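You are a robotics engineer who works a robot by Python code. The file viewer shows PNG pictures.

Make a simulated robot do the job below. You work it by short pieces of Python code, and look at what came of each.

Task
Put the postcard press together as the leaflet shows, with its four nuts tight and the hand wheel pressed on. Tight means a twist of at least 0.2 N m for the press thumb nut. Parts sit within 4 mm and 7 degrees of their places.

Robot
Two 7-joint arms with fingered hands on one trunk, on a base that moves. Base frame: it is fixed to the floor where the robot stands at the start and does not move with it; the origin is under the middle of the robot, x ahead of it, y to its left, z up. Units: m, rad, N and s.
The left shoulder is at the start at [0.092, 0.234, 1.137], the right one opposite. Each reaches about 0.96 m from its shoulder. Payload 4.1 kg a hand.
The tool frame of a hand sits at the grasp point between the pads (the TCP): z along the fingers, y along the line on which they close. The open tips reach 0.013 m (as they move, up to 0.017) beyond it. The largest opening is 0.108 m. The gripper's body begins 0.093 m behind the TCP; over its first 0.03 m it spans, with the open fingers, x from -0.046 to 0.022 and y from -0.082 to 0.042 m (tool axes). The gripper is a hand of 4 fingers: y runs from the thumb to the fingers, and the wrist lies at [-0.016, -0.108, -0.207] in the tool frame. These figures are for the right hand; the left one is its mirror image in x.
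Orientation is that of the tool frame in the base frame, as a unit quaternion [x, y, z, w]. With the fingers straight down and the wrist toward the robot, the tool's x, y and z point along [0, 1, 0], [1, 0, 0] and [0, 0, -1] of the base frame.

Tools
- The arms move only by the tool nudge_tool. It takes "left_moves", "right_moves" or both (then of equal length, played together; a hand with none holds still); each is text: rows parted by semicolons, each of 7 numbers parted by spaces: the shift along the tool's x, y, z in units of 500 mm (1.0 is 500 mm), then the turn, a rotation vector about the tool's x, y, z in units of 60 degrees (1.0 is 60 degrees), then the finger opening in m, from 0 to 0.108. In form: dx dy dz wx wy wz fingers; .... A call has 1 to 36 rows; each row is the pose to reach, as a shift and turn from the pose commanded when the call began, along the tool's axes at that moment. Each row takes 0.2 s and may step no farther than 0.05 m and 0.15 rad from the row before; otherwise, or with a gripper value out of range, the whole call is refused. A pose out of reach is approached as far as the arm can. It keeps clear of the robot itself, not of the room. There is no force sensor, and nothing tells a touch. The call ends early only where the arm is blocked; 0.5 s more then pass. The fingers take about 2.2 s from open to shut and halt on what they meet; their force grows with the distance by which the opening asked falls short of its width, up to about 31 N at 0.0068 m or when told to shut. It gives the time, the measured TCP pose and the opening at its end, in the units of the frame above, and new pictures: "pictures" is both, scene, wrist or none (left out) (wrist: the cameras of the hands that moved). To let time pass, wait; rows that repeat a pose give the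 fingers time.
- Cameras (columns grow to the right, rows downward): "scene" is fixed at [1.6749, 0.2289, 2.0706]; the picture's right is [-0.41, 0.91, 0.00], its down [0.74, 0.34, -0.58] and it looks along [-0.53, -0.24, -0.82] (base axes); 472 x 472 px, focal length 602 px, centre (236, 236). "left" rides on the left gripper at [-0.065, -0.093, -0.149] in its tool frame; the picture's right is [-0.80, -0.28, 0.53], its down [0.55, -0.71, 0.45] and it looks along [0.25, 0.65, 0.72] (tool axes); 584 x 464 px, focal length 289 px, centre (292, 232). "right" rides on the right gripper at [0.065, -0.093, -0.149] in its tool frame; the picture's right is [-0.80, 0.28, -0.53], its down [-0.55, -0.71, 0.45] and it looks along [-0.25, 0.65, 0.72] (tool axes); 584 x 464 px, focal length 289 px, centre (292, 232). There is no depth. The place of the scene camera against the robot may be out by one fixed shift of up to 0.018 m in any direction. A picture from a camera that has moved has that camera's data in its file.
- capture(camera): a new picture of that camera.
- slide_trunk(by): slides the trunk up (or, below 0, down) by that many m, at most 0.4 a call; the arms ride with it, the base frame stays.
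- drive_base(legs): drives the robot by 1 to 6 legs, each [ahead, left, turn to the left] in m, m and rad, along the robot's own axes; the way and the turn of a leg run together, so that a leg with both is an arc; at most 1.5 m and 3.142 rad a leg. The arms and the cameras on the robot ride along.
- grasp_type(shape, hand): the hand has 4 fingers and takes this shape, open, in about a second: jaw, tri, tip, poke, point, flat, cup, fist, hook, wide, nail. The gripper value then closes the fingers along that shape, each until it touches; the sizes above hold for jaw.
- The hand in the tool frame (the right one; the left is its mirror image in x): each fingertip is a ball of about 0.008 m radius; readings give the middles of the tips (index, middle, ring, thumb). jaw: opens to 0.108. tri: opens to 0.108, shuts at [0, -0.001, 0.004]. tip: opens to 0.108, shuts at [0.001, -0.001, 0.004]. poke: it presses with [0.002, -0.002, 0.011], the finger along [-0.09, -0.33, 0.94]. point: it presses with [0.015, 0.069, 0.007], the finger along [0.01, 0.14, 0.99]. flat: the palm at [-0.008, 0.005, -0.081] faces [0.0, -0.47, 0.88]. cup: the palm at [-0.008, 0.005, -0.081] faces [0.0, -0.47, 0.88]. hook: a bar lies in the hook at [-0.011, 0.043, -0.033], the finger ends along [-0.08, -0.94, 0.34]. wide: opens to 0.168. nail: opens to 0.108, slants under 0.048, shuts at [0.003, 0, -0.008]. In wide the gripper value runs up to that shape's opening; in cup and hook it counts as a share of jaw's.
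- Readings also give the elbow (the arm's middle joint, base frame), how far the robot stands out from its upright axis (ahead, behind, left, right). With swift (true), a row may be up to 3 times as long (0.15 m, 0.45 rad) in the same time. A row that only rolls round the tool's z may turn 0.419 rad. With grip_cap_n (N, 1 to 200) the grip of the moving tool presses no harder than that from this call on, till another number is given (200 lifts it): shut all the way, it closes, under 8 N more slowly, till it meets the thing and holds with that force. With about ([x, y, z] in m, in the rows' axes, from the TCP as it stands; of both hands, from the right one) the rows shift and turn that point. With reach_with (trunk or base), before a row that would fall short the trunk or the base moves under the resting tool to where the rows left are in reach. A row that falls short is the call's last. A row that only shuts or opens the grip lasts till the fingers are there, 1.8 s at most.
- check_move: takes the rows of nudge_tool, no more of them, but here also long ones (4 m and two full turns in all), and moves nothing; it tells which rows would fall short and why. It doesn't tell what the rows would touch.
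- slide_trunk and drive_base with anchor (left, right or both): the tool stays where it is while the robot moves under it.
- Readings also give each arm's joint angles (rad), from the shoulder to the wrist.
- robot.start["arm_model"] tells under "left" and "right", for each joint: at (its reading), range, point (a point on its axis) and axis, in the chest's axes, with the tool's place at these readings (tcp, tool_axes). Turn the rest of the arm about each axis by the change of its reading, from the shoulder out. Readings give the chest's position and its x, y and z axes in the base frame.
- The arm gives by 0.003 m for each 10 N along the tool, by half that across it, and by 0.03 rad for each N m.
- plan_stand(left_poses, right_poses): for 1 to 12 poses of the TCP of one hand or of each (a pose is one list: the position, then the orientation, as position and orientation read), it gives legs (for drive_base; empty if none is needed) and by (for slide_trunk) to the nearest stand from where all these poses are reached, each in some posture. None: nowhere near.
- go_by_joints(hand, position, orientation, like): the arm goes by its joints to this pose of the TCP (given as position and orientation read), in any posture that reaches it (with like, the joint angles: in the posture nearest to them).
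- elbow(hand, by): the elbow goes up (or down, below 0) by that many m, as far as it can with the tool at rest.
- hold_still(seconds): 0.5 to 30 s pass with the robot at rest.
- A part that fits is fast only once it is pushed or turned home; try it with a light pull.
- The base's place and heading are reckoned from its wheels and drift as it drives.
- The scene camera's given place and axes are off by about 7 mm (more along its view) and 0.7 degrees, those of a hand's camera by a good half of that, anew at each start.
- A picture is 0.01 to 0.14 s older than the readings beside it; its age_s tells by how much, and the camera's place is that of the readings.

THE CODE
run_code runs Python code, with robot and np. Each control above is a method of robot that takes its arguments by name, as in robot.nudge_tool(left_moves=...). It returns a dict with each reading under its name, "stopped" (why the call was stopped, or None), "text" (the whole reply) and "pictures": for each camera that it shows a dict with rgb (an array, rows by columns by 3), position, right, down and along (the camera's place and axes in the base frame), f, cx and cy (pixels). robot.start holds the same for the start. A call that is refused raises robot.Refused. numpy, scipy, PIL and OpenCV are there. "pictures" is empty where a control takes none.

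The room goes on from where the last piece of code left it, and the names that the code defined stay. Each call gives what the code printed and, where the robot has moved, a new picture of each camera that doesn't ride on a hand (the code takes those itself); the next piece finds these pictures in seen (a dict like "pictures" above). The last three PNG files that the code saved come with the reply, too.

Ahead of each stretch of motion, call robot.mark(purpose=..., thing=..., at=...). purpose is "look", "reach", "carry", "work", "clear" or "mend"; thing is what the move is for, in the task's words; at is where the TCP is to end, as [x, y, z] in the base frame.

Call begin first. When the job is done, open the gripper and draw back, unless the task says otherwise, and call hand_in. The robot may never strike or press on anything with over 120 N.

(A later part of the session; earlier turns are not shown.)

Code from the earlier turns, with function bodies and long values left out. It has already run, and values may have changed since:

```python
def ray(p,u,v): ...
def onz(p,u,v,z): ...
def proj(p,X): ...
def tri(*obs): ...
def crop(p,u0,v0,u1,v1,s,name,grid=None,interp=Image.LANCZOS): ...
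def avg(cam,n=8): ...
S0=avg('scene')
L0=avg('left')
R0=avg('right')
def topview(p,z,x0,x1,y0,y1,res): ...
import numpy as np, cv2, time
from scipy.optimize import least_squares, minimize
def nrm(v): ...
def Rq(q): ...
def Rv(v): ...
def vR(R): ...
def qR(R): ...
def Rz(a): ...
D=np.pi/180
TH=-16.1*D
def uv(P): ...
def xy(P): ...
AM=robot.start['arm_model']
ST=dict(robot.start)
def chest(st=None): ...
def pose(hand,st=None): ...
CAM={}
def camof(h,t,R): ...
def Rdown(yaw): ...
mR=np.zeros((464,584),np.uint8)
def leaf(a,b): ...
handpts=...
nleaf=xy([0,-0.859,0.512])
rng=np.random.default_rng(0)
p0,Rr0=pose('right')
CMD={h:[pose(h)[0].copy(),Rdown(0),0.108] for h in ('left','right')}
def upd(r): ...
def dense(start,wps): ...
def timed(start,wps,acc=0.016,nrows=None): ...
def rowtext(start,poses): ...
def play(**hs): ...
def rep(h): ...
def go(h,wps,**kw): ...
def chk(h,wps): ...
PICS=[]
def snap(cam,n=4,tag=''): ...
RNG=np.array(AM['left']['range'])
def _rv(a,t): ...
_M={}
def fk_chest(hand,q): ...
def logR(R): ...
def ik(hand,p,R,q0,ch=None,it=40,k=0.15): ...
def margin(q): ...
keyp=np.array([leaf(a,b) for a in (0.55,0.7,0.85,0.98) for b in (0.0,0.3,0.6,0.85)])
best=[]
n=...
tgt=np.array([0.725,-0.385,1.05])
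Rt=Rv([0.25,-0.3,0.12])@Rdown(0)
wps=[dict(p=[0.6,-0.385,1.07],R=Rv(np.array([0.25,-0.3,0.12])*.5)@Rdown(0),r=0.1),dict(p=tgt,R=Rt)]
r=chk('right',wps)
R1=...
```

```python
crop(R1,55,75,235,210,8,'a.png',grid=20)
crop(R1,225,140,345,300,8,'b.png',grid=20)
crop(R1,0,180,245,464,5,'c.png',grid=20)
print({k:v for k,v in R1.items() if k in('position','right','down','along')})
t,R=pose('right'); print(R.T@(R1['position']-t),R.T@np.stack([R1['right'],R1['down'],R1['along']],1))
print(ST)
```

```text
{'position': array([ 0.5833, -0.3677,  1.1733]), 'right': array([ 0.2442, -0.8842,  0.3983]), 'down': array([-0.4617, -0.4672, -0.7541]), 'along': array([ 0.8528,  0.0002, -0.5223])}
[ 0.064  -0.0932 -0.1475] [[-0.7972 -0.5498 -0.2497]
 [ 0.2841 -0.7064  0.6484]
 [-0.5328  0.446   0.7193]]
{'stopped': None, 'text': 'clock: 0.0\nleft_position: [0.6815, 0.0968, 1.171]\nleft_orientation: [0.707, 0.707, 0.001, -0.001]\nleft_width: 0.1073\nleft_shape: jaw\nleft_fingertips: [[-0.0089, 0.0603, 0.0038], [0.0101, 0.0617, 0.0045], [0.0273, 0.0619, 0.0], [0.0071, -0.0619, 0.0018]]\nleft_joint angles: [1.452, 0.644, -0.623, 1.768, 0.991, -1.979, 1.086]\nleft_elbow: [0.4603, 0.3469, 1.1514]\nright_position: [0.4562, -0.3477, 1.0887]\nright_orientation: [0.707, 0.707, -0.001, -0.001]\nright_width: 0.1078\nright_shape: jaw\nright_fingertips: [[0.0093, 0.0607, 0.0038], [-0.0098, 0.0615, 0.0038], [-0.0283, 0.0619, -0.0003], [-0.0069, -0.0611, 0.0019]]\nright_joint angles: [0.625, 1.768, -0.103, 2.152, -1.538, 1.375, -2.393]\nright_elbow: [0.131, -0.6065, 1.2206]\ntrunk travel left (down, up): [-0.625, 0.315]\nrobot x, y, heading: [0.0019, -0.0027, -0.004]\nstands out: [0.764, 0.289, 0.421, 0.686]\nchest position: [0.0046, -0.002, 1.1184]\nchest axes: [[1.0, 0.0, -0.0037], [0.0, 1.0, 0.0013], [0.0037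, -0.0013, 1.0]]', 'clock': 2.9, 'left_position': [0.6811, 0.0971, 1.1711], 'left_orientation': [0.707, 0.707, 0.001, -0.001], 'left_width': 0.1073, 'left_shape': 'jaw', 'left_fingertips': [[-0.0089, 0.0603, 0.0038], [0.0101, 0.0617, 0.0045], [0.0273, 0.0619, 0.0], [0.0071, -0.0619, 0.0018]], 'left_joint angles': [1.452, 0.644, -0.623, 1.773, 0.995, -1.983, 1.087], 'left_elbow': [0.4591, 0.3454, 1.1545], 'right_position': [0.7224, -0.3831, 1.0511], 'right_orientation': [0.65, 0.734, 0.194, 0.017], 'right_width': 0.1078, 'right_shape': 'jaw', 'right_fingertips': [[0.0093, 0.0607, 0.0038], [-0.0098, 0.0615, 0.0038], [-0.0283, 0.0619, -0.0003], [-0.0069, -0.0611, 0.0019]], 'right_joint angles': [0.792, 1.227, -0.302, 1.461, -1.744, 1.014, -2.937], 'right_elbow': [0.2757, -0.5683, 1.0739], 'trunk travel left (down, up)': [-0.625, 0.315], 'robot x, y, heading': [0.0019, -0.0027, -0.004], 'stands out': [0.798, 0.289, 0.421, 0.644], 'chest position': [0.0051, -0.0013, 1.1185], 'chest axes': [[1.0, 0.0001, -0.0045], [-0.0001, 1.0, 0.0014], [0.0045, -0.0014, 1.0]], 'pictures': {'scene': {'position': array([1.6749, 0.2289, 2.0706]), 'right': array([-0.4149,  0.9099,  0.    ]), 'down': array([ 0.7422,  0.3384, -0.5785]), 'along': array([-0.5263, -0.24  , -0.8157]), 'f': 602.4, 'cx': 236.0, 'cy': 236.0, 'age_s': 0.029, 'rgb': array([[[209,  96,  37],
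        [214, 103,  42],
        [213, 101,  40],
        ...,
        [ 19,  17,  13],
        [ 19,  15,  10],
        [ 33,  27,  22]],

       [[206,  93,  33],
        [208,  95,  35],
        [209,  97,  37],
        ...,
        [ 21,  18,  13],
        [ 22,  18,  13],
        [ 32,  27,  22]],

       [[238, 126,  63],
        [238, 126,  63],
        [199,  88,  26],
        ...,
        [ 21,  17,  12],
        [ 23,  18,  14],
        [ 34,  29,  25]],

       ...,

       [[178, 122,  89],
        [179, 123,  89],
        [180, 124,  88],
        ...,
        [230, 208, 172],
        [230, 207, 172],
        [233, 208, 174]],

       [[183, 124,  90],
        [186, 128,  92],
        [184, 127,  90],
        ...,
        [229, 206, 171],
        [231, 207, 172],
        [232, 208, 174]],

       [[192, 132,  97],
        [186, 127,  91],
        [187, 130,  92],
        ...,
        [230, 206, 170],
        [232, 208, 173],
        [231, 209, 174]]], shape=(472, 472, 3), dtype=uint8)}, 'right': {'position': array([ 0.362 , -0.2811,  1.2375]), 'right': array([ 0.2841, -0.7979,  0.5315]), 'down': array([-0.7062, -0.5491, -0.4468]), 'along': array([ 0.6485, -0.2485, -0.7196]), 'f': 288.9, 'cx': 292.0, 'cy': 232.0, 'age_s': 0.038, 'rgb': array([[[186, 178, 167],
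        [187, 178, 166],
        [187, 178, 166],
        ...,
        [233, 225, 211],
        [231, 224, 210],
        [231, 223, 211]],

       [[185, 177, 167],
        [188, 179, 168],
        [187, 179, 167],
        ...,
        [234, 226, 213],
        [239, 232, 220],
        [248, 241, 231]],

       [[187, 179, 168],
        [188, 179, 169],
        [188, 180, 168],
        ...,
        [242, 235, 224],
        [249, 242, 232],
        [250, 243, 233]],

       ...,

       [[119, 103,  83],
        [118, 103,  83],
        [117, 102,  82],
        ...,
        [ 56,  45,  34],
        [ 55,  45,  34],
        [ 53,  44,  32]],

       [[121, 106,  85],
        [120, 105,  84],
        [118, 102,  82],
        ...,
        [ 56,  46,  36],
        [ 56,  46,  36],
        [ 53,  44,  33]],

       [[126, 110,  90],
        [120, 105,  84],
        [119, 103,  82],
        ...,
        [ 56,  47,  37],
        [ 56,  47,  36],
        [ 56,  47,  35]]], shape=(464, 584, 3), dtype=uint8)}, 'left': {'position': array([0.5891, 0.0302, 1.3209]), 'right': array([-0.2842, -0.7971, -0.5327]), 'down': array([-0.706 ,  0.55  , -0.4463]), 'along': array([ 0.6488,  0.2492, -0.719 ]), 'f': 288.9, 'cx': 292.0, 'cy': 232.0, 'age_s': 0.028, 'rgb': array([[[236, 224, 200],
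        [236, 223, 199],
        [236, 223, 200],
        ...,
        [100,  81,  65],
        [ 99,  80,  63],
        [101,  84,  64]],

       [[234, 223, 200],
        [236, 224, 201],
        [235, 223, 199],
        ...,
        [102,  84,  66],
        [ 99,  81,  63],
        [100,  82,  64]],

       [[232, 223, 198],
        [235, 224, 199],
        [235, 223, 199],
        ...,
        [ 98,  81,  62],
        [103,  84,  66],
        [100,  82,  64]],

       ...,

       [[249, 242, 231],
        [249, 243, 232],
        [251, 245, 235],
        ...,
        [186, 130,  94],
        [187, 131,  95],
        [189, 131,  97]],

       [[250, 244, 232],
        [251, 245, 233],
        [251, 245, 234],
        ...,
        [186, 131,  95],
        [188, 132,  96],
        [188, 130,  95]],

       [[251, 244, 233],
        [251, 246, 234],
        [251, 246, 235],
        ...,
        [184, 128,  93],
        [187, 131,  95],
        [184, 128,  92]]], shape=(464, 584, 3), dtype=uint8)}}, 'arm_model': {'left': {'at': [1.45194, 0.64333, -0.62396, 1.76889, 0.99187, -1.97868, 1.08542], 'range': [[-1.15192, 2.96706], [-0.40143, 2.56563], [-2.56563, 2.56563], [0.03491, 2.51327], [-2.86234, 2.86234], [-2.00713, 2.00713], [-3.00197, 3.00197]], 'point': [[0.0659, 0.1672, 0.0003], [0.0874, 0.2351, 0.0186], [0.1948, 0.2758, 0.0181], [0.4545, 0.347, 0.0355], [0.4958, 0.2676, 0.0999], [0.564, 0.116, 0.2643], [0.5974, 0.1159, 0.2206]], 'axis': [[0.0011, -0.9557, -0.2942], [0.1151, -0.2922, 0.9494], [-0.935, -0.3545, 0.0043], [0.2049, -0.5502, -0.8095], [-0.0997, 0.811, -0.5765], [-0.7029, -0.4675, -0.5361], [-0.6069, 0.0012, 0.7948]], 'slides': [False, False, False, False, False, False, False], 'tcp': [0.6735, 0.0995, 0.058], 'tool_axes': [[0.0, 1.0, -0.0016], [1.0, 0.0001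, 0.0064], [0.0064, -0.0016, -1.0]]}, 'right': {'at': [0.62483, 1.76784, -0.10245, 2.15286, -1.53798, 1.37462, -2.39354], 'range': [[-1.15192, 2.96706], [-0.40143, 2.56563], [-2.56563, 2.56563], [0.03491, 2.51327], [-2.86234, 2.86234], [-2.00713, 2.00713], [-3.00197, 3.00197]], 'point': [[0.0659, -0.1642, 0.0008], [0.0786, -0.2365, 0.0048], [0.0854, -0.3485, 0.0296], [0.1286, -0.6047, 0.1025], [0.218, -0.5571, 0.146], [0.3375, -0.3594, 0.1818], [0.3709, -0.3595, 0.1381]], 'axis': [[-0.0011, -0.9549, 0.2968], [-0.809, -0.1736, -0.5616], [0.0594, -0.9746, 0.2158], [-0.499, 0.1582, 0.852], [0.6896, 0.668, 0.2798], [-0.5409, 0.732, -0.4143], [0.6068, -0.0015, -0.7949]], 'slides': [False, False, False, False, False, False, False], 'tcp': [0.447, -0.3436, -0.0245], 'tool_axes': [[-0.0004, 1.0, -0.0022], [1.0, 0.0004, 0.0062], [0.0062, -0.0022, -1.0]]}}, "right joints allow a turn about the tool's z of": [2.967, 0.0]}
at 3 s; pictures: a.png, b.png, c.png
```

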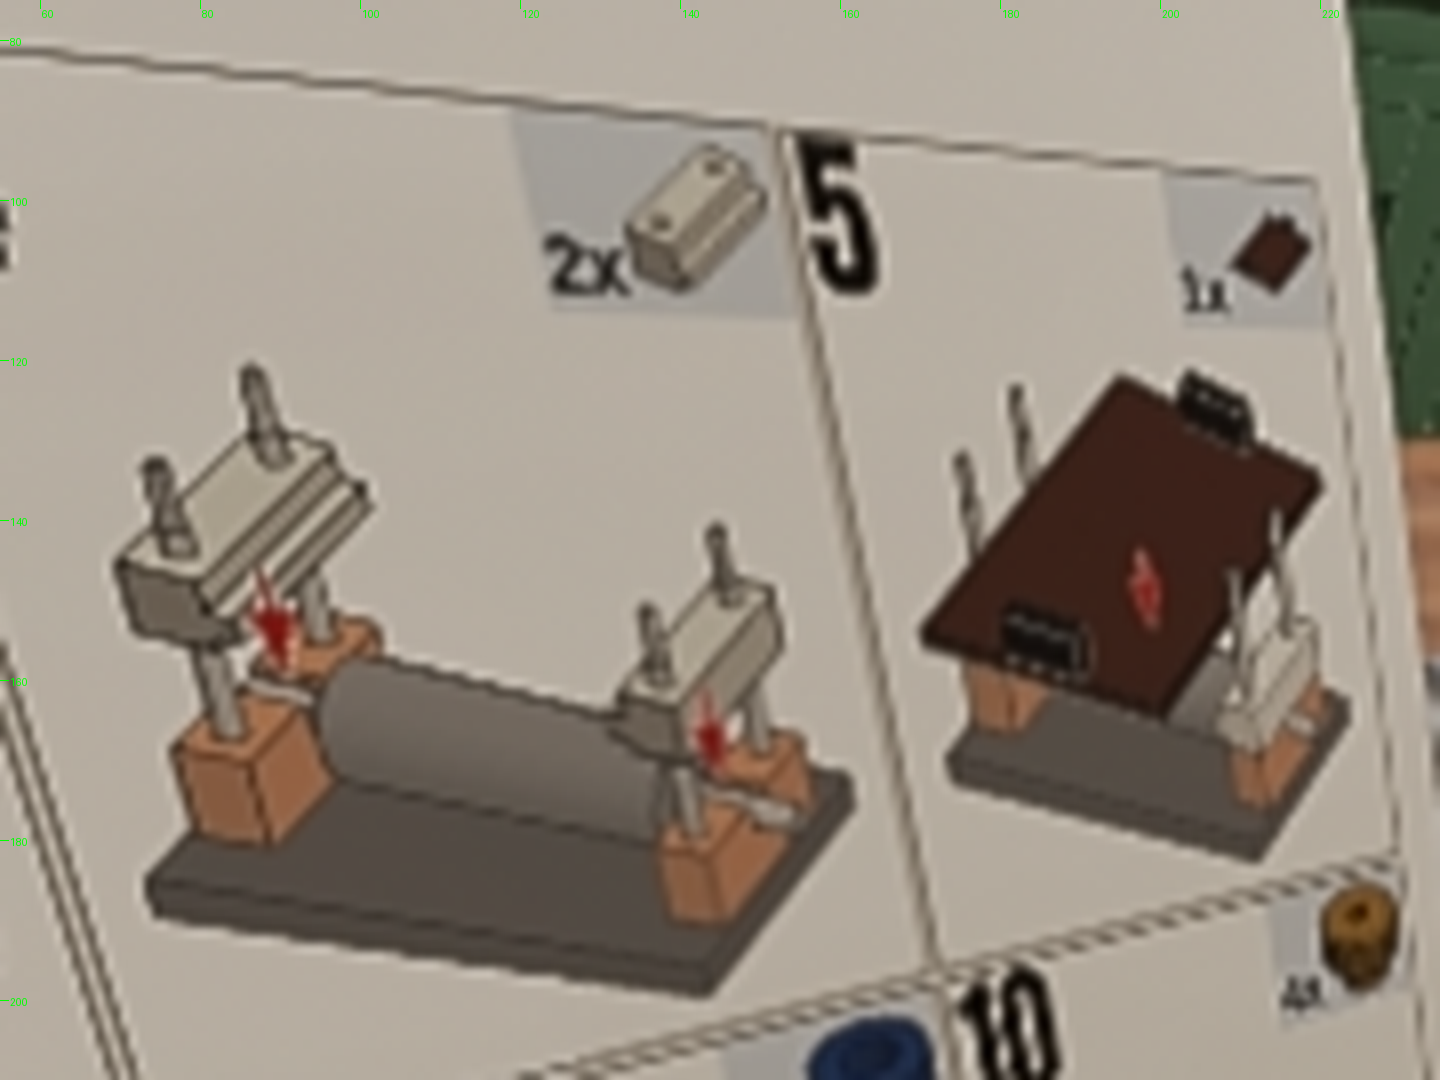

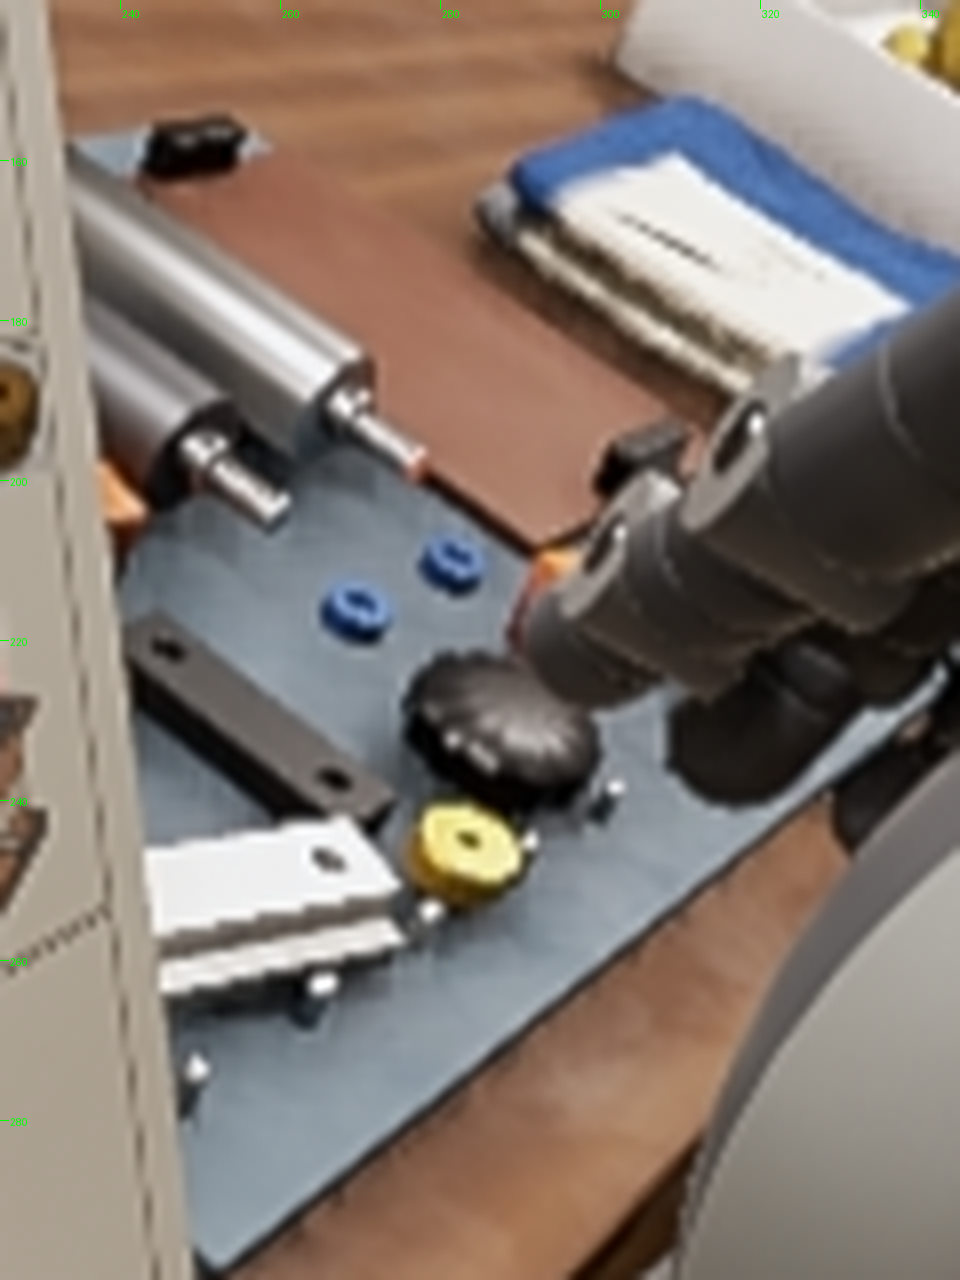

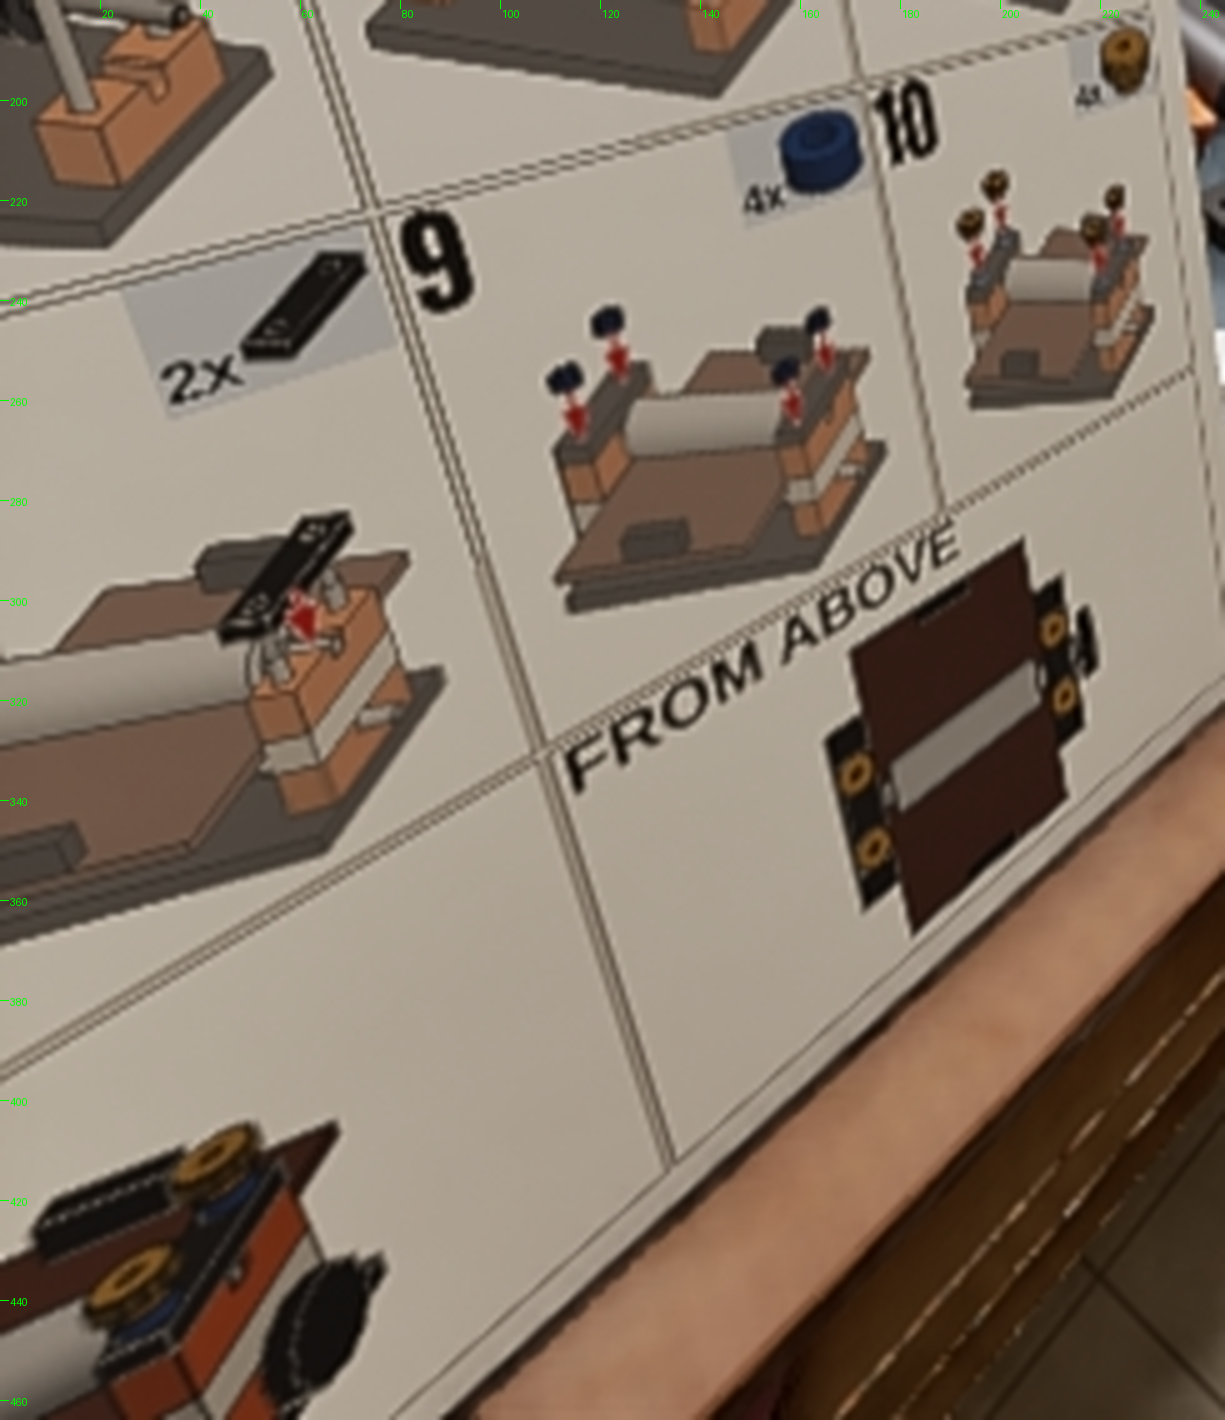

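```python
for k in ('pictures','arm_model','text'): ST.pop(k,None)
print('bowl',uv(tri((R1,763/3,160/3),(L0,478/3,128/3))[0]))
print('sponge',uv(tri((R1,388/3,58/3),(L0,378/3,428/3))[0]))
def plane(p,a,b):
    o,d1=ray(p,*a);_,d2=ray(p,*b); n=nrm(np.cross(d1,d2)); return n,n@o
n1,c1=plane(R1,(0,0.5),(311,82));n2,c2=plane(L0,(147,141),(196,0))
for u in (1.5,2.5):
    print('counter top edge',uv(np.linalg.solve([n1,n2,xy([1,0,0])],[c1,c2,u])))
def onv(p,a,b,v):
    o,d=ray(p,a,b);n=xy([0,1,0]); return uv(o+d*(v-o@n)/(d@n))
for v in (1.15,1.2,1.23):
    print(v,'oven edge top',onv(L0,114,345,v),'bottom',onv(L0,257,369,v),'knob',onv(L0,96,367,v),'handle end',onv(L0,133,361,v),'handle post foot',onv(L0,122,369,v),'lower handle',onv(L0,239,379,v))
# parts from the scene picture (6x crop origin 20,185), heights guessed
def sp(x,y): return (20+x/6,185+y/6)
def lp(x,y): return (340+x/6,y/6)
feat={'o1a':((1067,555),(426,590)),'o1b':((1203,553),(335,713)),'o2a':((1151,381),(603,692)),'o2b':((1250,452),(426,777)),'o3a':((902,422),(729,438)),'o3b':((1018,366),(731,557)),'o4a':((407,531),None),'o4b':((536,483),(896,95)),
'w1a':((783,209),(1260,309)),'w1b':((897,161),(1281,443)),'w2a':((177,666),None),'w2b':((308,605),None),
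'k1a':((1005,216),(1078,599)),'k1b':((1093,289),(854,690)),'k2a':((759,304),(1100,318)),'k2b':((846,375),(893,420)),
'n1':((1364,520),(290,900)),'n2':((1293,416),(473,864)),'n3':((912,293),(982,476)),'n4':((689,264),(1226,223)),
'b1':((1187,355),(670,790)),'b2':((702,484),(828,297)),'b3':((610,566),(769,228)),'b4':((413,456),(1078,16)),'wheel':((632,375),(1055,180)),
'drv long':((1127,768),(180,635)),'drv short':((765,470),(762,315)),'top a':((965,854),(195,503)),'top b':((642,578),(688,223)),
'bed1':((533,612),(757,172)),'bed2':((895,929),None),'bed3':((626,1184),None),'bed4':((264,843),None)}
for k,(a,b) in feat.items():
    if b: X,e=tri((S0,*sp(*a)),(L0,*lp(*b))); print(k,uv(X),round(e[0],4))
    else: print(k,'(z guess)',uv(onz(S0,*sp(*a),0.905 if k[0]!='b' else 0.89)))
```

```text
bowl [2.8369 1.3933 0.939 ]
sponge [1.7535 1.3395 0.9176]
counter top edge [1.5    1.3136 0.8492]
counter top edge [2.5    1.3065 0.8505]
1.15 oven edge top [0.7915 1.15   0.8149] bottom [0.7924 1.15   0.1002] knob [0.7256 1.15   0.8486] handle end [0.7541 1.15   0.7413] handle post foot [0.7278 1.15   0.7707] lower handle [0.7393 1.15   0.2283]
1.2 oven edge top [0.8037 1.2    0.7884] bottom [0.8046 1.2    0.0364] knob [0.7343 1.2    0.8239] handle end [0.7643 1.2    0.711 ] handle post foot [0.7367 1.2    0.7419] lower handle [0.7487 1.2    0.1713]
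1.23 oven edge top [0.8111 1.23   0.7726] bottom [ 0.812   1.23   -0.0018] knob [0.7396 1.23   0.8091] handle end [0.7705 1.23   0.6928] handle post foot [0.742  1.23   0.7247] lower handle [0.7544 1.23   0.137 ]
o1a [1.0653 0.1524 0.9127] 0.0063
o1b [1.0318 0.1904 0.9126] 0.0065
o2a [0.9865 0.124  0.9138] 0.0064
o2b [0.9865 0.1743 0.9133] 0.0066
o3a [1.0623 0.0642 0.9135] 0.006
o3b [1.0144 0.0803 0.9137] 0.0061
o4a (z guess) [ 1.2167 -0.0412  0.905 ]
o4b [ 1.1723 -0.0217  0.914 ] 0.006
w1a [ 1.0169 -0.0459  0.9084] 0.0053
w1b [ 0.9694 -0.0286  0.9083] 0.0056
w2a (z guess) [ 1.311  -0.0613  0.905 ]
w2b (z guess) [ 1.2624 -0.0447  0.905 ]
k1a [0.9573 0.019  0.8997] 0.0057
k1b [0.9609 0.0697 0.8988] 0.0062
k2a [ 1.0524 -0.0257  0.8993] 0.0058
k2b [1.0542 0.0244 0.8985] 0.0057
n1 [0.976  0.2222 0.9006] 0.0067
n2 [0.9574 0.1712 0.9013] 0.0063
n3 [1.011  0.0191 0.9033] 0.0057
n4 [ 1.0587 -0.0575  0.9041] 0.0053
b1 [0.9588 0.1175 0.8946] 0.0062
b2 [1.125  0.0158 0.8946] 0.0058
b3 [1.1733 0.0156 0.8939] 0.0058
b4 [ 1.1889 -0.0777  0.8957] 0.0055
wheel [ 1.1102 -0.0378  0.9035] 0.0069
drv long [1.1152 0.227  0.9056] 0.0065
drv short [1.1108 0.0384 0.9108] 0.006
top a [1.1788 0.207  0.9074] 0.0064
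top b [1.1743 0.0378 0.9101] 0.0056
bed1 [1.2058 0.0078 0.893 ] 0.0059
bed2 (z guess) [1.2102 0.2082 0.89  ]
bed3 (z guess) [1.3383 0.205  0.89  ]
bed4 (z guess) [1.3346 0.0108 0.89  ]
at 3 s; pictures: none, as the robot has not moved
```

```python
def Rt_(psi,tx=0,ty=0):  # tool orientation from table yaw psi (deg), then tilts about tool x,y (deg)
    return Rdown(TH+psi*D)@Rv([0,ty*D,0])@Rv([tx*D,0,0])
def standch(u0,v0,z,hd=-90): return (xy([u0,v0,z]),Rz(TH+hd*D))
def allsol(hand,p,R,ch,n=40):
    out=[]
    for i in range(n):
        q0=RNG[:,0]+rng.random(7)*(RNG[:,1]-RNG[:,0])
        q,e,pts=ik(hand,p,R,q0,ch,it=80,k=0.3)
        if e<1e-3 and not any(np.abs(q-o[0]).max()<0.4 for o in out): out.append((q,uv(pts[3])))
    return out
ch=standch(0.93,0.775,1.25)
for hand,P,psi in [('left',(0.99,0.15,0.905),-180),('left',(0.6,0.2,0.92),-180),('left',(1.11,0.12,0.905),-90),('left',(0.67,0.2,0.92),-90),('right',(0.6,0.2,0.99),-90),('right',(0.6,0.2,0.99),0),('right',(1.275,0.205,0.9),0)]:
    print(hand,P,psi)
    for q,el in allsol(hand,xy(P),Rt_(psi),ch): print('   ',q.round(2),'margin %.2f'%margin(q),'elbow',el.round(2))
```

```text
left (0.99, 0.15, 0.905) -180
    [ 0.69 -0.08  0.04  1.57  0.67 -1.97 -1.01] margin 0.03 elbow [1.11 0.44 0.97]
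    [ 1.91  0.42 -2.5   1.33 -2.6  -0.62 -1.91] margin 0.06 elbow [1.16 0.32 1.38]
    [ 1.06  0.74 -1.1   1.67  1.61 -1.   -0.59] margin 0.85 elbow [1.35 0.37 1.15]
    [ 1.18  0.75 -1.38  1.26 -1.09  0.89  2.03] margin 0.97 elbow [1.34 0.36 1.18]
left (0.6, 0.2, 0.92) -180
    [ 1.43 -0.11 -1.3   0.98  1.53 -0.85 -0.3 ] margin 0.29 elbow [1.01 0.35 1.18]
    [ 1.95 -0.37 -2.45  0.59 -2.73 -0.68 -1.12] margin 0.03 elbow [0.89 0.41 1.29]
    [ 1.44 -0.17 -1.38  0.49 -1.17  0.87  2.26] margin 0.23 elbow [0.98 0.36 1.17]
    [ 1.54 -0.14 -1.74  0.54 -0.73  0.75  2.2 ] margin 0.26 elbow [0.99 0.36 1.2 ]
left (1.11, 0.12, 0.905) -90
    [ 1.38  0.95 -1.59  1.68 -2.25  0.94 -1.8 ] margin 0.61 elbow [1.38 0.37 1.27]
    [ 0.57  0.53 -0.63  1.89  0.31 -1.53  0.85] margin 0.48 elbow [1.32 0.47 0.98]
    [ 0.86  0.86 -1.13  1.94  0.51 -1.29  1.3 ] margin 0.57 elbow [1.4  0.43 1.11]
left (0.67, 0.2, 0.92) -90
    [ 1.5  -0.05 -1.62  1.37  0.82 -1.4   1.9 ] margin 0.35 elbow [1.02 0.34 1.2 ]
    [ 1.77 -0.1  -1.75  1.   -1.92  1.12 -1.49] margin 0.30 elbow [0.98 0.35 1.28]
right (0.6, 0.2, 0.99) -90
    [-1.09  2.51  0.48  2.1   0.41 -0.48  2.03] margin 0.06 elbow [0.44 0.5  1.43]
    [ 0.42  0.3   0.45  2.05 -2.8   1.92  2.98] margin 0.02 elbow [0.58 0.52 0.93]
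    [ 1.3   1.47 -1.46  1.96 -2.07  0.85 -2.1 ] margin 0.55 elbow [0.36 0.52 1.33]
    [ 0.94  1.46 -1.26  2.27  0.7  -1.02  1.35] margin 0.24 elbow [0.34 0.54 1.27]
    [ 1.83 -0.28  2.12  1.97 -0.9  -1.31 -1.49] margin 0.12 elbow [0.9  0.36 1.29]
    [ 0.62 -0.13  0.46  2.1  -0.16 -1.97 -0.36] margin 0.04 elbow [0.75 0.47 0.95]
    [ 1.71 -0.38  2.23  2.26  2.5   1.44  1.41] margin 0.02 elbow [0.92 0.37 1.23]
    [ 0.39  0.37  0.03  2.19  0.33 -1.9   0.28] margin 0.11 elbow [0.57 0.52 0.94]
    [ 0.63  1.33 -0.83  2.27  0.73 -1.19  1.17] margin 0.25 elbow [0.34 0.55 1.19]
right (0.6, 0.2, 0.99) 0
    [ 1.11  1.33 -1.37  1.44 -0.79  1.11  1.62] margin 0.90 elbow [0.37 0.49 1.27]
    [1.83 0.09 2.35 1.79 1.55 1.77 0.11] margin 0.22 elbow [0.78 0.32 1.33]
    [ 0.8   1.24 -0.71  1.78  1.97 -1.28 -0.99] margin 0.72 elbow [0.36 0.5  1.2 ]
    [ 0.75  1.16 -0.7   1.38 -1.18  1.39  1.8 ] margin 0.61 elbow [0.38 0.49 1.17]
    [ 1.74  0.05  2.2   1.37 -1.4  -1.86 -2.62] margin 0.14 elbow [0.78 0.31 1.3 ]
right (1.275, 0.205, 0.9) 0
    [ 1.42 -0.17 -1.31  0.89  1.54 -0.82 -0.35] margin 0.23 elbow [0.88 0.36 1.17]
    [ 1.41 -0.24 -1.35  0.37 -1.18  0.87  2.19] margin 0.16 elbow [0.9  0.38 1.16]
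at 3 s; pictures: none, as the robot has not moved
```

```python
CAM['left']=(np.array([-0.065,-0.093,-0.149]),Rdown(0).T@np.stack([L0['right'],L0['down'],L0['along']],1))
CAM['right']=(np.array([0.065,-0.093,-0.149]),Rdown(0).T@np.stack([R0['right'],R0['down'],R0['along']],1))
print(CAM)
mL=mR[:,::-1]
def vis(h,t,R,P):
    c=camof(h,t,R);q=proj(c,P);m=mL if h=='left' else mR
    ok=((P-c['position'])@c['along']>0)&(q[:,0]>0)&(q[:,0]<583)&(q[:,1]>0)&(q[:,1]<463)
    qq=np.clip(q,0,[583,463]).astype(int)
    return ok&(m[qq[:,1],qq[:,0]]==0)
G=np.array([xy([u,v,z]) for u in np.linspace(-.4,.4,5) for v in np.linspace(.55,1.15,4) for z in (0,0.5)])
c0,C0=chest(); ch1=(c0+[0,0,0.14],C0)
for P in ([0.42,0.3,1.2],[0.35,0.35,1.15],[0.3,0.42,1.15]):
  q=np.array(ST['left_joint angles'])
  for yaw in (0,30,60,75,90,105,120):
    q,e,pts=ik('left',P,Rdown(yaw*D),q,ch1,k=0.3)
    print(P,yaw,'vis %.2f'%vis('left',np.array(P),Rdown(yaw*D),G).mean(),q.round(2),'e %.3f'%e,pts[3].round(2))
print()
for P,yaw,tx in (([0.45,-0.2,1.2],0,0),([0.45,-0.15,1.2],30,0),([0.5,-0.2,1.2],30,-30),([0.5,-0.15,1.2],45,-30)):
    for q0 in ([0.6,0.7,-0.5,2.1,0.8,-1.5,0.6],):
        q,e,pts=ik('right',P,Rdown(yaw*D)@Rv([tx*D,0,0]),q0,ch1,k=0.1); print(P,yaw,tx,q.round(2),'e %.3f'%e,pts[3].round(2),(Rdown(yaw*D)@Rv([tx*D,0,0]))[:,2])
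```

```text
{'left': (array([-0.065, -0.093, -0.149]), array([[-0.7971,  0.55  ,  0.2492],
       [-0.2842, -0.706 ,  0.6488],
       [ 0.5327,  0.4463,  0.719 ]])), 'right': (array([ 0.065, -0.093, -0.149]), array([[-0.7979, -0.5491, -0.2485],
       [ 0.2841, -0.7062,  0.6485],
       [-0.5315,  0.4468,  0.7196]]))}
[0.42, 0.3, 1.2] 0 vis 0.30 [-0.02  1.9   0.44  2.49  1.46 -1.22  1.31] e 0.104 [0.1 0.6 1.4]
[0.42, 0.3, 1.2] 30 vis 0.47 [-0.32  2.17  0.72  2.49  1.48 -1.37  1.94] e 0.101 [0.13 0.55 1.48]
[0.42, 0.3, 1.2] 60 vis 0.65 [-0.45  2.42  0.85  2.49  1.74 -1.51  2.44] e 0.045 [0.18 0.48 1.53]
[0.42, 0.3, 1.2] 75 vis 0.70 [-0.48  2.52  0.88  2.49  1.89 -1.56  2.64] e 0.005 [0.19 0.45 1.55]
[0.42, 0.3, 1.2] 90 vis 0.75 [-0.54  2.55  0.92  2.41  2.04 -1.62  2.83] e 0.009 [0.21 0.45 1.55]
[0.42, 0.3, 1.2] 105 vis 0.88 [-0.59  2.55  0.95  2.31  2.18 -1.68  2.98] e 0.020 [0.22 0.45 1.54]
[0.42, 0.3, 1.2] 120 vis 0.95 [-0.54  2.55  0.84  2.22  2.33 -1.64  2.98] e 0.055 [0.21 0.45 1.55]
[0.35, 0.35, 1.15] 0 vis 0.28 [-0.61  1.43  0.97  2.49  1.37 -1.42  1.06] e 0.180 [-0.01  0.62  1.25]
[0.35, 0.35, 1.15] 30 vis 0.53 [-0.65  1.64  0.96  2.49  1.29 -1.65  1.75] e 0.208 [0.03 0.62 1.32]
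[0.35, 0.35, 1.15] 60 vis 0.60 [-0.35  2.    0.69  2.49  1.57 -1.74  2.43] e 0.173 [0.11 0.58 1.43]
[0.35, 0.35, 1.15] 75 vis 0.70 [-0.21  2.27  0.53  2.49  1.75 -1.58  2.69] e 0.148 [0.13 0.52 1.51]
[0.35, 0.35, 1.15] 90 vis 0.75 [-0.33  2.41  0.62  2.49  1.92 -1.54  2.89] e 0.101 [0.16 0.49 1.54]
[0.35, 0.35, 1.15] 105 vis 0.90 [-0.34  2.55  0.58  2.49  2.08 -1.46  2.98] e 0.048 [0.17 0.45 1.56]
[0.35, 0.35, 1.15] 120 vis 0.95 [-0.35  2.55  0.54  2.49  2.25 -1.42  2.98] e 0.053 [0.18 0.45 1.56]
[0.3, 0.42, 1.15] 0 vis 0.38 [-0.69  1.14  1.2   2.49  1.54 -1.52  0.72] e 0.142 [-0.08  0.59  1.18]
[0.3, 0.42, 1.15] 30 vis 0.60 [-0.79  1.25  1.17  2.49  1.3  -1.69  1.36] e 0.202 [-0.08  0.6   1.22]
[0.3, 0.42, 1.15] 60 vis 0.78 [-0.84  1.54  1.16  2.49  1.4  -1.92  2.09] e 0.192 [-0.01  0.61  1.31]
[0.3, 0.42, 1.15] 75 vis 0.78 [-0.81  1.7   1.14  2.49  1.57 -1.99  2.45] e 0.162 [0.04 0.61 1.35]
[0.3, 0.42, 1.15] 90 vis 0.82 [-0.66  1.84  1.01  2.49  1.77 -1.99  2.77] e 0.129 [0.08 0.6  1.38]
[0.3, 0.42, 1.15] 105 vis 0.93 [-0.14  1.97  0.49  2.49  1.97 -1.98  2.98] e 0.093 [0.1  0.59 1.42]
[0.3, 0.42, 1.15] 120 vis 0.88 [-0.01  2.54  0.1   2.49  2.1  -1.42  2.98] e 0.076 [0.11 0.45 1.58]

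[0.45, -0.2, 1.2] 0 0 [ 1.27  1.37 -0.73  2.49  1.37 -1.68  1.62] e 0.104 [ 0.29 -0.56  1.33] [ 0.  0. -1.]
[0.45, -0.15, 1.2] 30 0 [ 1.13  1.22 -0.55  2.49  1.41 -1.54  1.12] e 0.072 [ 0.32 -0.54  1.28] [ 0.  0. -1.]
[0.5, -0.2, 1.2] 30 -30 [ 0.4   1.11 -0.12  2.49  0.82 -1.23  0.81] e 0.119 [ 0.21 -0.57  1.12] [ 0.433  0.25  -0.866]
[0.5, -0.15, 1.2] 45 -30 [ 0.52  0.99 -0.15  2.49  1.03 -1.18  0.58] e 0.077 [ 0.26 -0.54  1.1 ] [ 0.3536  0.3536 -0.866 ]
at 3 s; pictures: none, as the robot has not moved
```

```python
def ik2(hand,p,R,q0,ch=None,wreg=0.004,wmid=0.004):
    c,C=ch or chest(); p=C.T@(np.array(p)-c); R=C.T@R; q0=np.clip(np.array(q0,float),RNG[:,0]+.021,RNG[:,1]-.021)
    mid=RNG.mean(1);half=(RNG[:,1]-RNG[:,0])/2
    def f(q):
        t,Rt,_,_=fk_chest(hand,q); return np.concatenate([t-p,0.3*logR(Rt@R.T),wreg*(q-q0),wmid*((q-mid)/half)**5*3])
    def jac(q):
        t,Rt,pts,axs=fk_chest(hand,q); return np.vstack([np.cross(axs,t-pts).T,0.3*axs.T,wreg*np.eye(7),np.diag(wmid*15*((q-mid)/half)**4/half)])
    s=least_squares(f,q0,jac,bounds=(RNG[:,0]+.02,RNG[:,1]-.02),max_nfev=60)
    t,Rt,pts,axs=fk_chest(hand,s.x)
    return s.x,np.linalg.norm(s.fun[:6]),pts@C.T+c
best=[]
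for i in range(20000):
    P=np.array([rng.uniform(.4,.7),rng.uniform(.15,.5),rng.uniform(1.15,1.35)]); w=rng.normal(size=3)*0.6
    s=vis('left',P,Rv(w)@Rdown(0),G).mean()
    if s>0.87: best.append((np.linalg.norm(w),s,P,w))
best.sort(key=lambda x:x[0]);n=0
for b in best[:100]:
    q,e,pts=ik2('left',b[2],Rv(b[3])@Rdown(0),ST['left_joint angles'],ch1)
    if e<2e-3 and margin(q)>0.1:
        print(b,q.round(2),pts[3].round(2));n+=1
        if n>6:break
print()
for P,yaw,tx in (([0.55,-0.15,1.2],0,0),([0.55,-0.1,1.2],30,0),([0.6,-0.15,1.2],30,-30),([0.6,-0.1,1.2],60,-20)):
    q,e,pts=ik2('right',P,Rdown(yaw*D)@Rv([tx*D,0,0]),[0.6,0.5,-0.3,2.0,0.8,-1.5,0.3],ch1); print(P,yaw,tx,q.round(2),'e %.3f'%e,pts[3].round(2))
```

```text
(np.float64(0.4979787327740522), np.float64(0.875), array([0.5623, 0.4586, 1.3161]), array([0.311 , 0.3784, 0.0897])) [ 1.99  1.52 -1.57  1.83  1.64 -1.71  0.64] [0.24 0.54 1.45]
(np.float64(0.510832257505289), np.float64(0.875), array([0.5055, 0.4946, 1.3058]), array([0.1892, 0.4076, 0.2429])) [ 1.92  1.68 -1.49  1.92  1.69 -1.76  0.75] [0.19 0.57 1.43]
(np.float64(0.5111805286600413), np.float64(0.875), array([0.4965, 0.4744, 1.2339]), array([0.3093, 0.3991, 0.0795])) [ 1.59  1.71 -1.26  2.13  1.57 -1.68  0.73] [0.18 0.59 1.4 ]
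(np.float64(0.5328462836594643), np.float64(0.9), array([0.457 , 0.4585, 1.279 ]), array([0.3262, 0.364 , 0.212 ])) [ 1.87  1.76 -1.41  2.23  1.64 -1.8   0.9 ] [0.16 0.58 1.42]
(np.float64(0.5372606396269375), np.float64(0.9), array([0.4308, 0.4462, 1.3489]), array([ 0.1534,  0.5126, -0.0482])) [ 2.18  1.74 -1.55  1.99  1.99 -1.87  0.61] [0.16 0.57 1.45]
(np.float64(0.5609805614825235), np.float64(0.875), array([0.4492, 0.4349, 1.1942]), array([0.3394, 0.4268, 0.1318])) [ 1.53  1.73 -1.25  2.36  1.57 -1.71  0.96] [0.18 0.59 1.4 ]
(np.float64(0.5706713664087805), np.float64(0.875), array([0.6115, 0.4677, 1.3205]), array([0.3327, 0.4602, 0.0563])) [ 2.    1.36 -1.66  1.56  1.66 -1.71  0.47] [0.29 0.51 1.47]

[0.55, -0.15, 1.2] 0 0 [ 1.45  1.14 -1.03  2.41  1.21 -1.63  1.55] e 0.001 [ 0.37 -0.49  1.34]
[0.55, -0.1, 1.2] 30 0 [ 1.26  1.   -0.76  2.33  1.25 -1.54  1.01] e 0.001 [ 0.39 -0.47  1.27]
[0.6, -0.15, 1.2] 30 -30 [ 0.68  0.72 -0.28  2.42  0.69 -1.43  0.6 ] e 0.001 [ 0.33 -0.45  1.06]
[0.6, -0.1, 1.2] 60 -20 [ 0.87  0.77 -0.29  2.17  1.32 -1.35  0.18] e 0.000 [ 0.37 -0.45  1.12]
at 3 s; pictures: none, as the robot has not moved
```

```python
def recmd(h):
    """take the commanded pose anew from the hand camera's place (less noisy than the TCP reading)"""
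    p=robot.capture(camera=h)['pictures'][h]
    M=np.stack([p['right'],p['down'],p['along']],1); U,_,Vt=np.linalg.svd(M@CAM[h][1].T); R=U@Vt
    return p['position']-R@CAM[h][0],R
def trunk(by):
    r=upd(robot.slide_trunk(by=by))
    for h in CMD: CMD[h][0]=CMD[h][0]+[0,0,by]
    return r
for h in CMD:
    t,R=recmd(h); print(h,t,t-CMD[h][0],vR(R@CMD[h][1].T))
tl=np.array([0.53,0.45,1.30]);Rl=Rv([0.3,0.42,0.15])@Rdown(0)
robot.mark(purpose='look',thing='way to the postcard press',at=tl.tolist())
trunk(0.14)
r=chk('left',[dict(p=tl,R=Rl)])
if 'short' not in r['text']:
    go('left',[dict(p=tl,R=Rl)])
    L1=snap('left',3,'aisle'); crop(L1,0,0,584,464,2.2,'l.png',grid=40)
for h in CMD:
    t,R=recmd(h); print(h,t,t-CMD[h][0],vR(R@CMD[h][1].T))
print(ST['chest position'],ST['stands out'],ST['left_elbow'],ST['right_elbow'])
```

```text
left [0.6816 0.0956 1.1721] [ 0.0001 -0.0012  0.0011] [0.001  0.001  0.0001]
right [ 0.7228 -0.3839  1.0494] [-0.0022  0.0011 -0.0006] [ 0.0008 -0.0005 -0.0006]
12 rows; every row is in reach
left fingertips at the last pose, as now bent (base frame): [[0.583, 0.456, 1.272], [0.583, 0.474, 1.277], [0.583, 0.49, 1.286], [0.473, 0.445, 1.324]]
left t=8.5 p [0.5304 0.4507 1.3016] uv [0.3846 0.5801 1.3016] err mm [0.4 0.7 1.6] rot mrad [ 0.2  0.8 -1.1] w 0.1073 q [1.614, 1.539, -1.089, 1.944, 1.607, -1.916, 0.768]
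left [0.5316 0.4507 1.3009] [0.0016 0.0007 0.0009] [-0.0013 -0.0025  0.0015]
right [ 0.7229 -0.3832  1.1903] [-0.0021  0.0018  0.0003] [ 0.0011 -0.0001 -0.0008]
[0.0034, 0.0011, 1.2596] [0.798, 0.289, 0.639, 0.642] [0.2425, 0.5654, 1.4041] [0.2771, -0.5643, 1.2124]
at 9 s; pictures: scene, l.png
```

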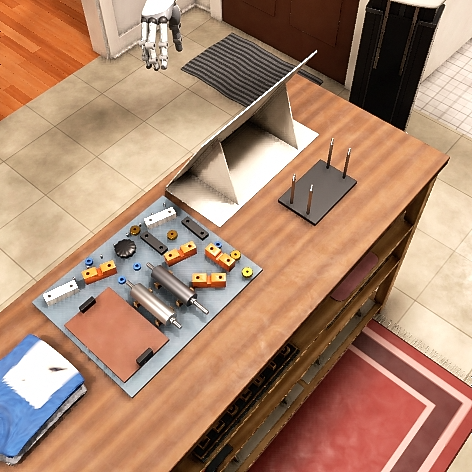

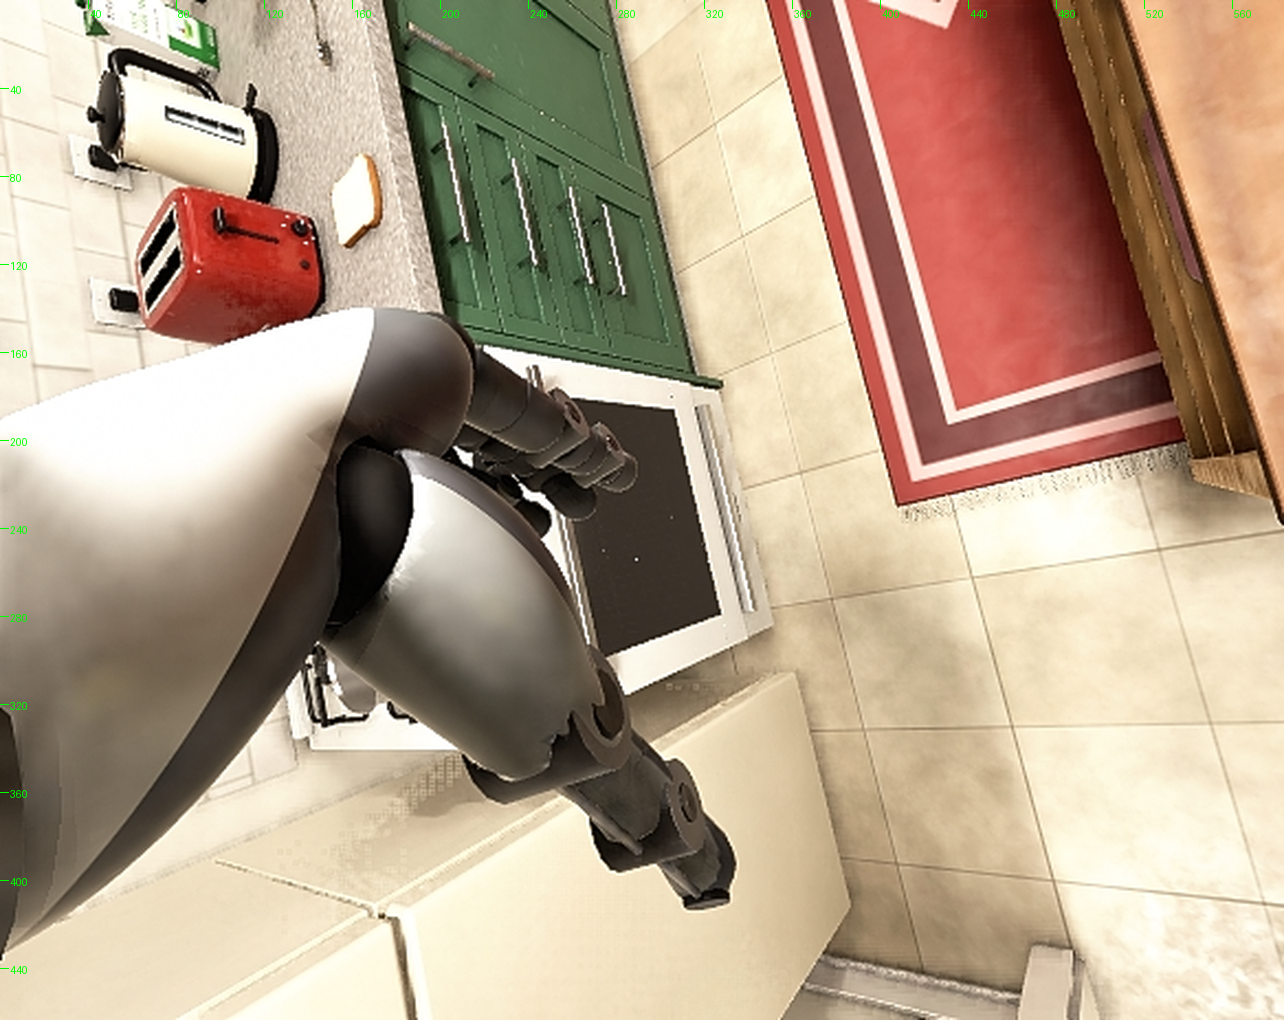

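```python
def f1(x,y): return (x/2.2,y/2.2)
for k,a in {'oven bot far':(722,387),'oven bot near':(773,627),'fridge bot far':(794,674),'fridge bot near':(850,908),'table leg':(1190,462),'wall':(830,955),'wall2':(1020,1000),'jamb':(1075,947),'thresh':(1280,905),'rug':(897,504),'cab':(650,170)}.items():
    print(k,uv(onz(L1,*f1(*a),0)))
print('oven corner tri',*tri((L1,*f1(722,387)),(L0,257.5,368.5)));print(uv(tri((L1,*f1(722,387)),(L0,257.5,368.5))[0]))
print('oven low handle',uv(tri((L1,*f1(703,405)),(L0,239,379))[0]))
print('oven handle',uv(tri((L1,*f1(533,368)),(L0,133,361.5))[0]))
print('glass corner',uv(tri((L1,*f1(672,409)),(L0,222,380.5))[0]))
print('rug',uv(tri((L1,*f1(897,504)),(L0,327,462))[0]))
# fridge near vertical edge: assume same u as bottom
def onu(p,a,b,u):
    o,d=ray(p,a,b);n=xy([1,0,0]); return uv(o+d*(u-o@n)/(d@n))
fb=uv(onz(L1,*f1(794,674),0))
print('fridge edge',onu(L1,*f1(405,908),fb[0]),onv(L1,*f1(405,908),1.2))
# right arm flip simulation
tr=np.array([0.58,-0.16,1.24]);Rr=Rdown(35*D)@Rv([-10*D,0,0])
qa,e,pts=ik2('right',tr,Rr,[1.2,1.0,-0.8,2.2,1.25,-1.5,0.9]);print(qa,e,pts[3])
q0=np.array(ST['right_joint angles']);c,C=chest()
for s in np.linspace(0,1,11):
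    t,R,pts,_=fk_chest('right',q0+(qa-q0)*s); H=uv((handpts@R.T+t)@C.T+c)
    print('%.1f'%s,uv(C@t+c).round(2),'minz %.2f'%H[:,2].min(),'maxv %.2f'%H[:,1].max(),'leaf %.3f'%(((xy(H)-leaf(0,0))@nleaf).min()),'elbow',uv(C@pts[3]+c).round(2))
```

```text
oven bot far [0.8356 1.2232 0.    ]
oven bot near [0.2098 1.237  0.    ]
fridge bot far [0.09 1.21 0.  ]
fridge bot near [-0.4657  1.207   0.    ]
table leg [0.3957 0.3808 0.    ]
wall [-0.5877  1.2882  0.    ]
wall2 [-0.5998  0.8805  0.    ]
jamb [-0.4736  0.7552  0.    ]
thresh [-0.3497  0.4366  0.    ]
rug [0.4391 0.8715 0.    ]
cab [1.4854 1.2869 0.    ]
oven corner tri [1.1103 0.9195 0.0511] [np.float64(0.008794078046185434), np.float64(0.008794078046185505)]
[0.8118 1.1913 0.0511]
oven low handle [0.7453 1.1646 0.2148]
oven handle [0.7532 1.1414 0.7483]
glass corner [0.7396 1.1987 0.2888]
rug [0.433  0.8643 0.013 ]
fridge edge [0.09   1.2132 1.0564] [0.0955 1.2    1.0632]
[ 1.1429  1.1963 -0.6281  2.2977  1.2966 -1.2833  0.7523] 0.0004184185730302875 [ 0.3305 -0.5317  1.2792]
0.0 [ 0.79 -0.17  1.2 ] minz 1.15 maxv -0.11 leaf 0.172 elbow [ 0.42 -0.47  1.21]
0.1 [ 0.75 -0.07  1.3 ] minz 1.23 maxv -0.03 leaf 0.160 elbow [ 0.43 -0.46  1.22]
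0.2 [ 0.7  -0.03  1.41] minz 1.35 maxv 0.00 leaf 0.157 elbow [ 0.43 -0.46  1.22]
0.3 [ 0.67 -0.03  1.5 ] minz 1.38 maxv 0.03 leaf 0.173 elbow [ 0.44 -0.45  1.23]
0.4 [ 0.68 -0.05  1.57] minz 1.40 maxv 0.03 leaf 0.208 elbow [ 0.44 -0.45  1.24]
0.5 [ 0.71 -0.07  1.59] minz 1.42 maxv 0.02 leaf 0.208 elbow [ 0.45 -0.44  1.24]
0.6 [ 0.74 -0.07  1.56] minz 1.43 maxv 0.01 leaf 0.199 elbow [ 0.45 -0.44  1.25]
0.7 [ 0.76 -0.05  1.49] minz 1.39 maxv 0.03 leaf 0.185 elbow [ 0.45 -0.43  1.26]
0.8 [ 0.74 -0.02  1.4 ] minz 1.35 maxv 0.06 leaf 0.123 elbow [ 0.46 -0.43  1.26]
0.9 [0.68 0.   1.31] minz 1.26 maxv 0.08 leaf 0.062 elbow [ 0.46 -0.42  1.27]
1.0 [0.6  0.01 1.24] minz 1.21 maxv 0.08 leaf 0.016 elbow [ 0.46 -0.42  1.28]
at 9 s; pictures: none, as the robot has not moved
```

```python
tr=np.array([0.64,-0.16,1.27]);Rr=Rdown(35*D)@Rv([-20*D,0,0])
qa,e,pts=ik2('right',tr,Rr,[1.0,0.7,-0.6,2.0,1.2,-1.5,0.7]);print(qa,e,pts[3])
robot.mark(purpose='reach',thing='postcard press parts',at=tr.tolist())
try:
    r=upd(robot.go_by_joints(hand='right',position=tr.tolist(),orientation=qR(Rr).tolist(),like=qa.tolist()))
    CMD['right']=[tr.copy(),Rr,0.108]; rep('right'); print(ST['right_elbow'],ST['stands out'],ST['chest position'])
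except robot.Refused as ex: print('refused',ex)
```

```text
[ 1.041   1.0283 -0.4541  2.1635  1.1478 -1.2885  0.6118] 0.00013255387211072662 [ 0.357  -0.5039  1.224 ]
right t=13.6 p [ 0.6406 -0.1612  1.27  ] uv [0.6602 0.0228 1.27  ] err mm [ 0.6 -1.2  0. ] rot mrad [-1.1 -1.6  1.4] w 0.1078 q [1.157, 1.18, -0.646, 2.183, 1.196, -1.122, 0.695]
[0.3356, -0.5296, 1.2769] [0.716, 0.289, 0.639, 0.606] [0.0042, 0.001, 1.2556]
at 14 s; pictures: scene
```

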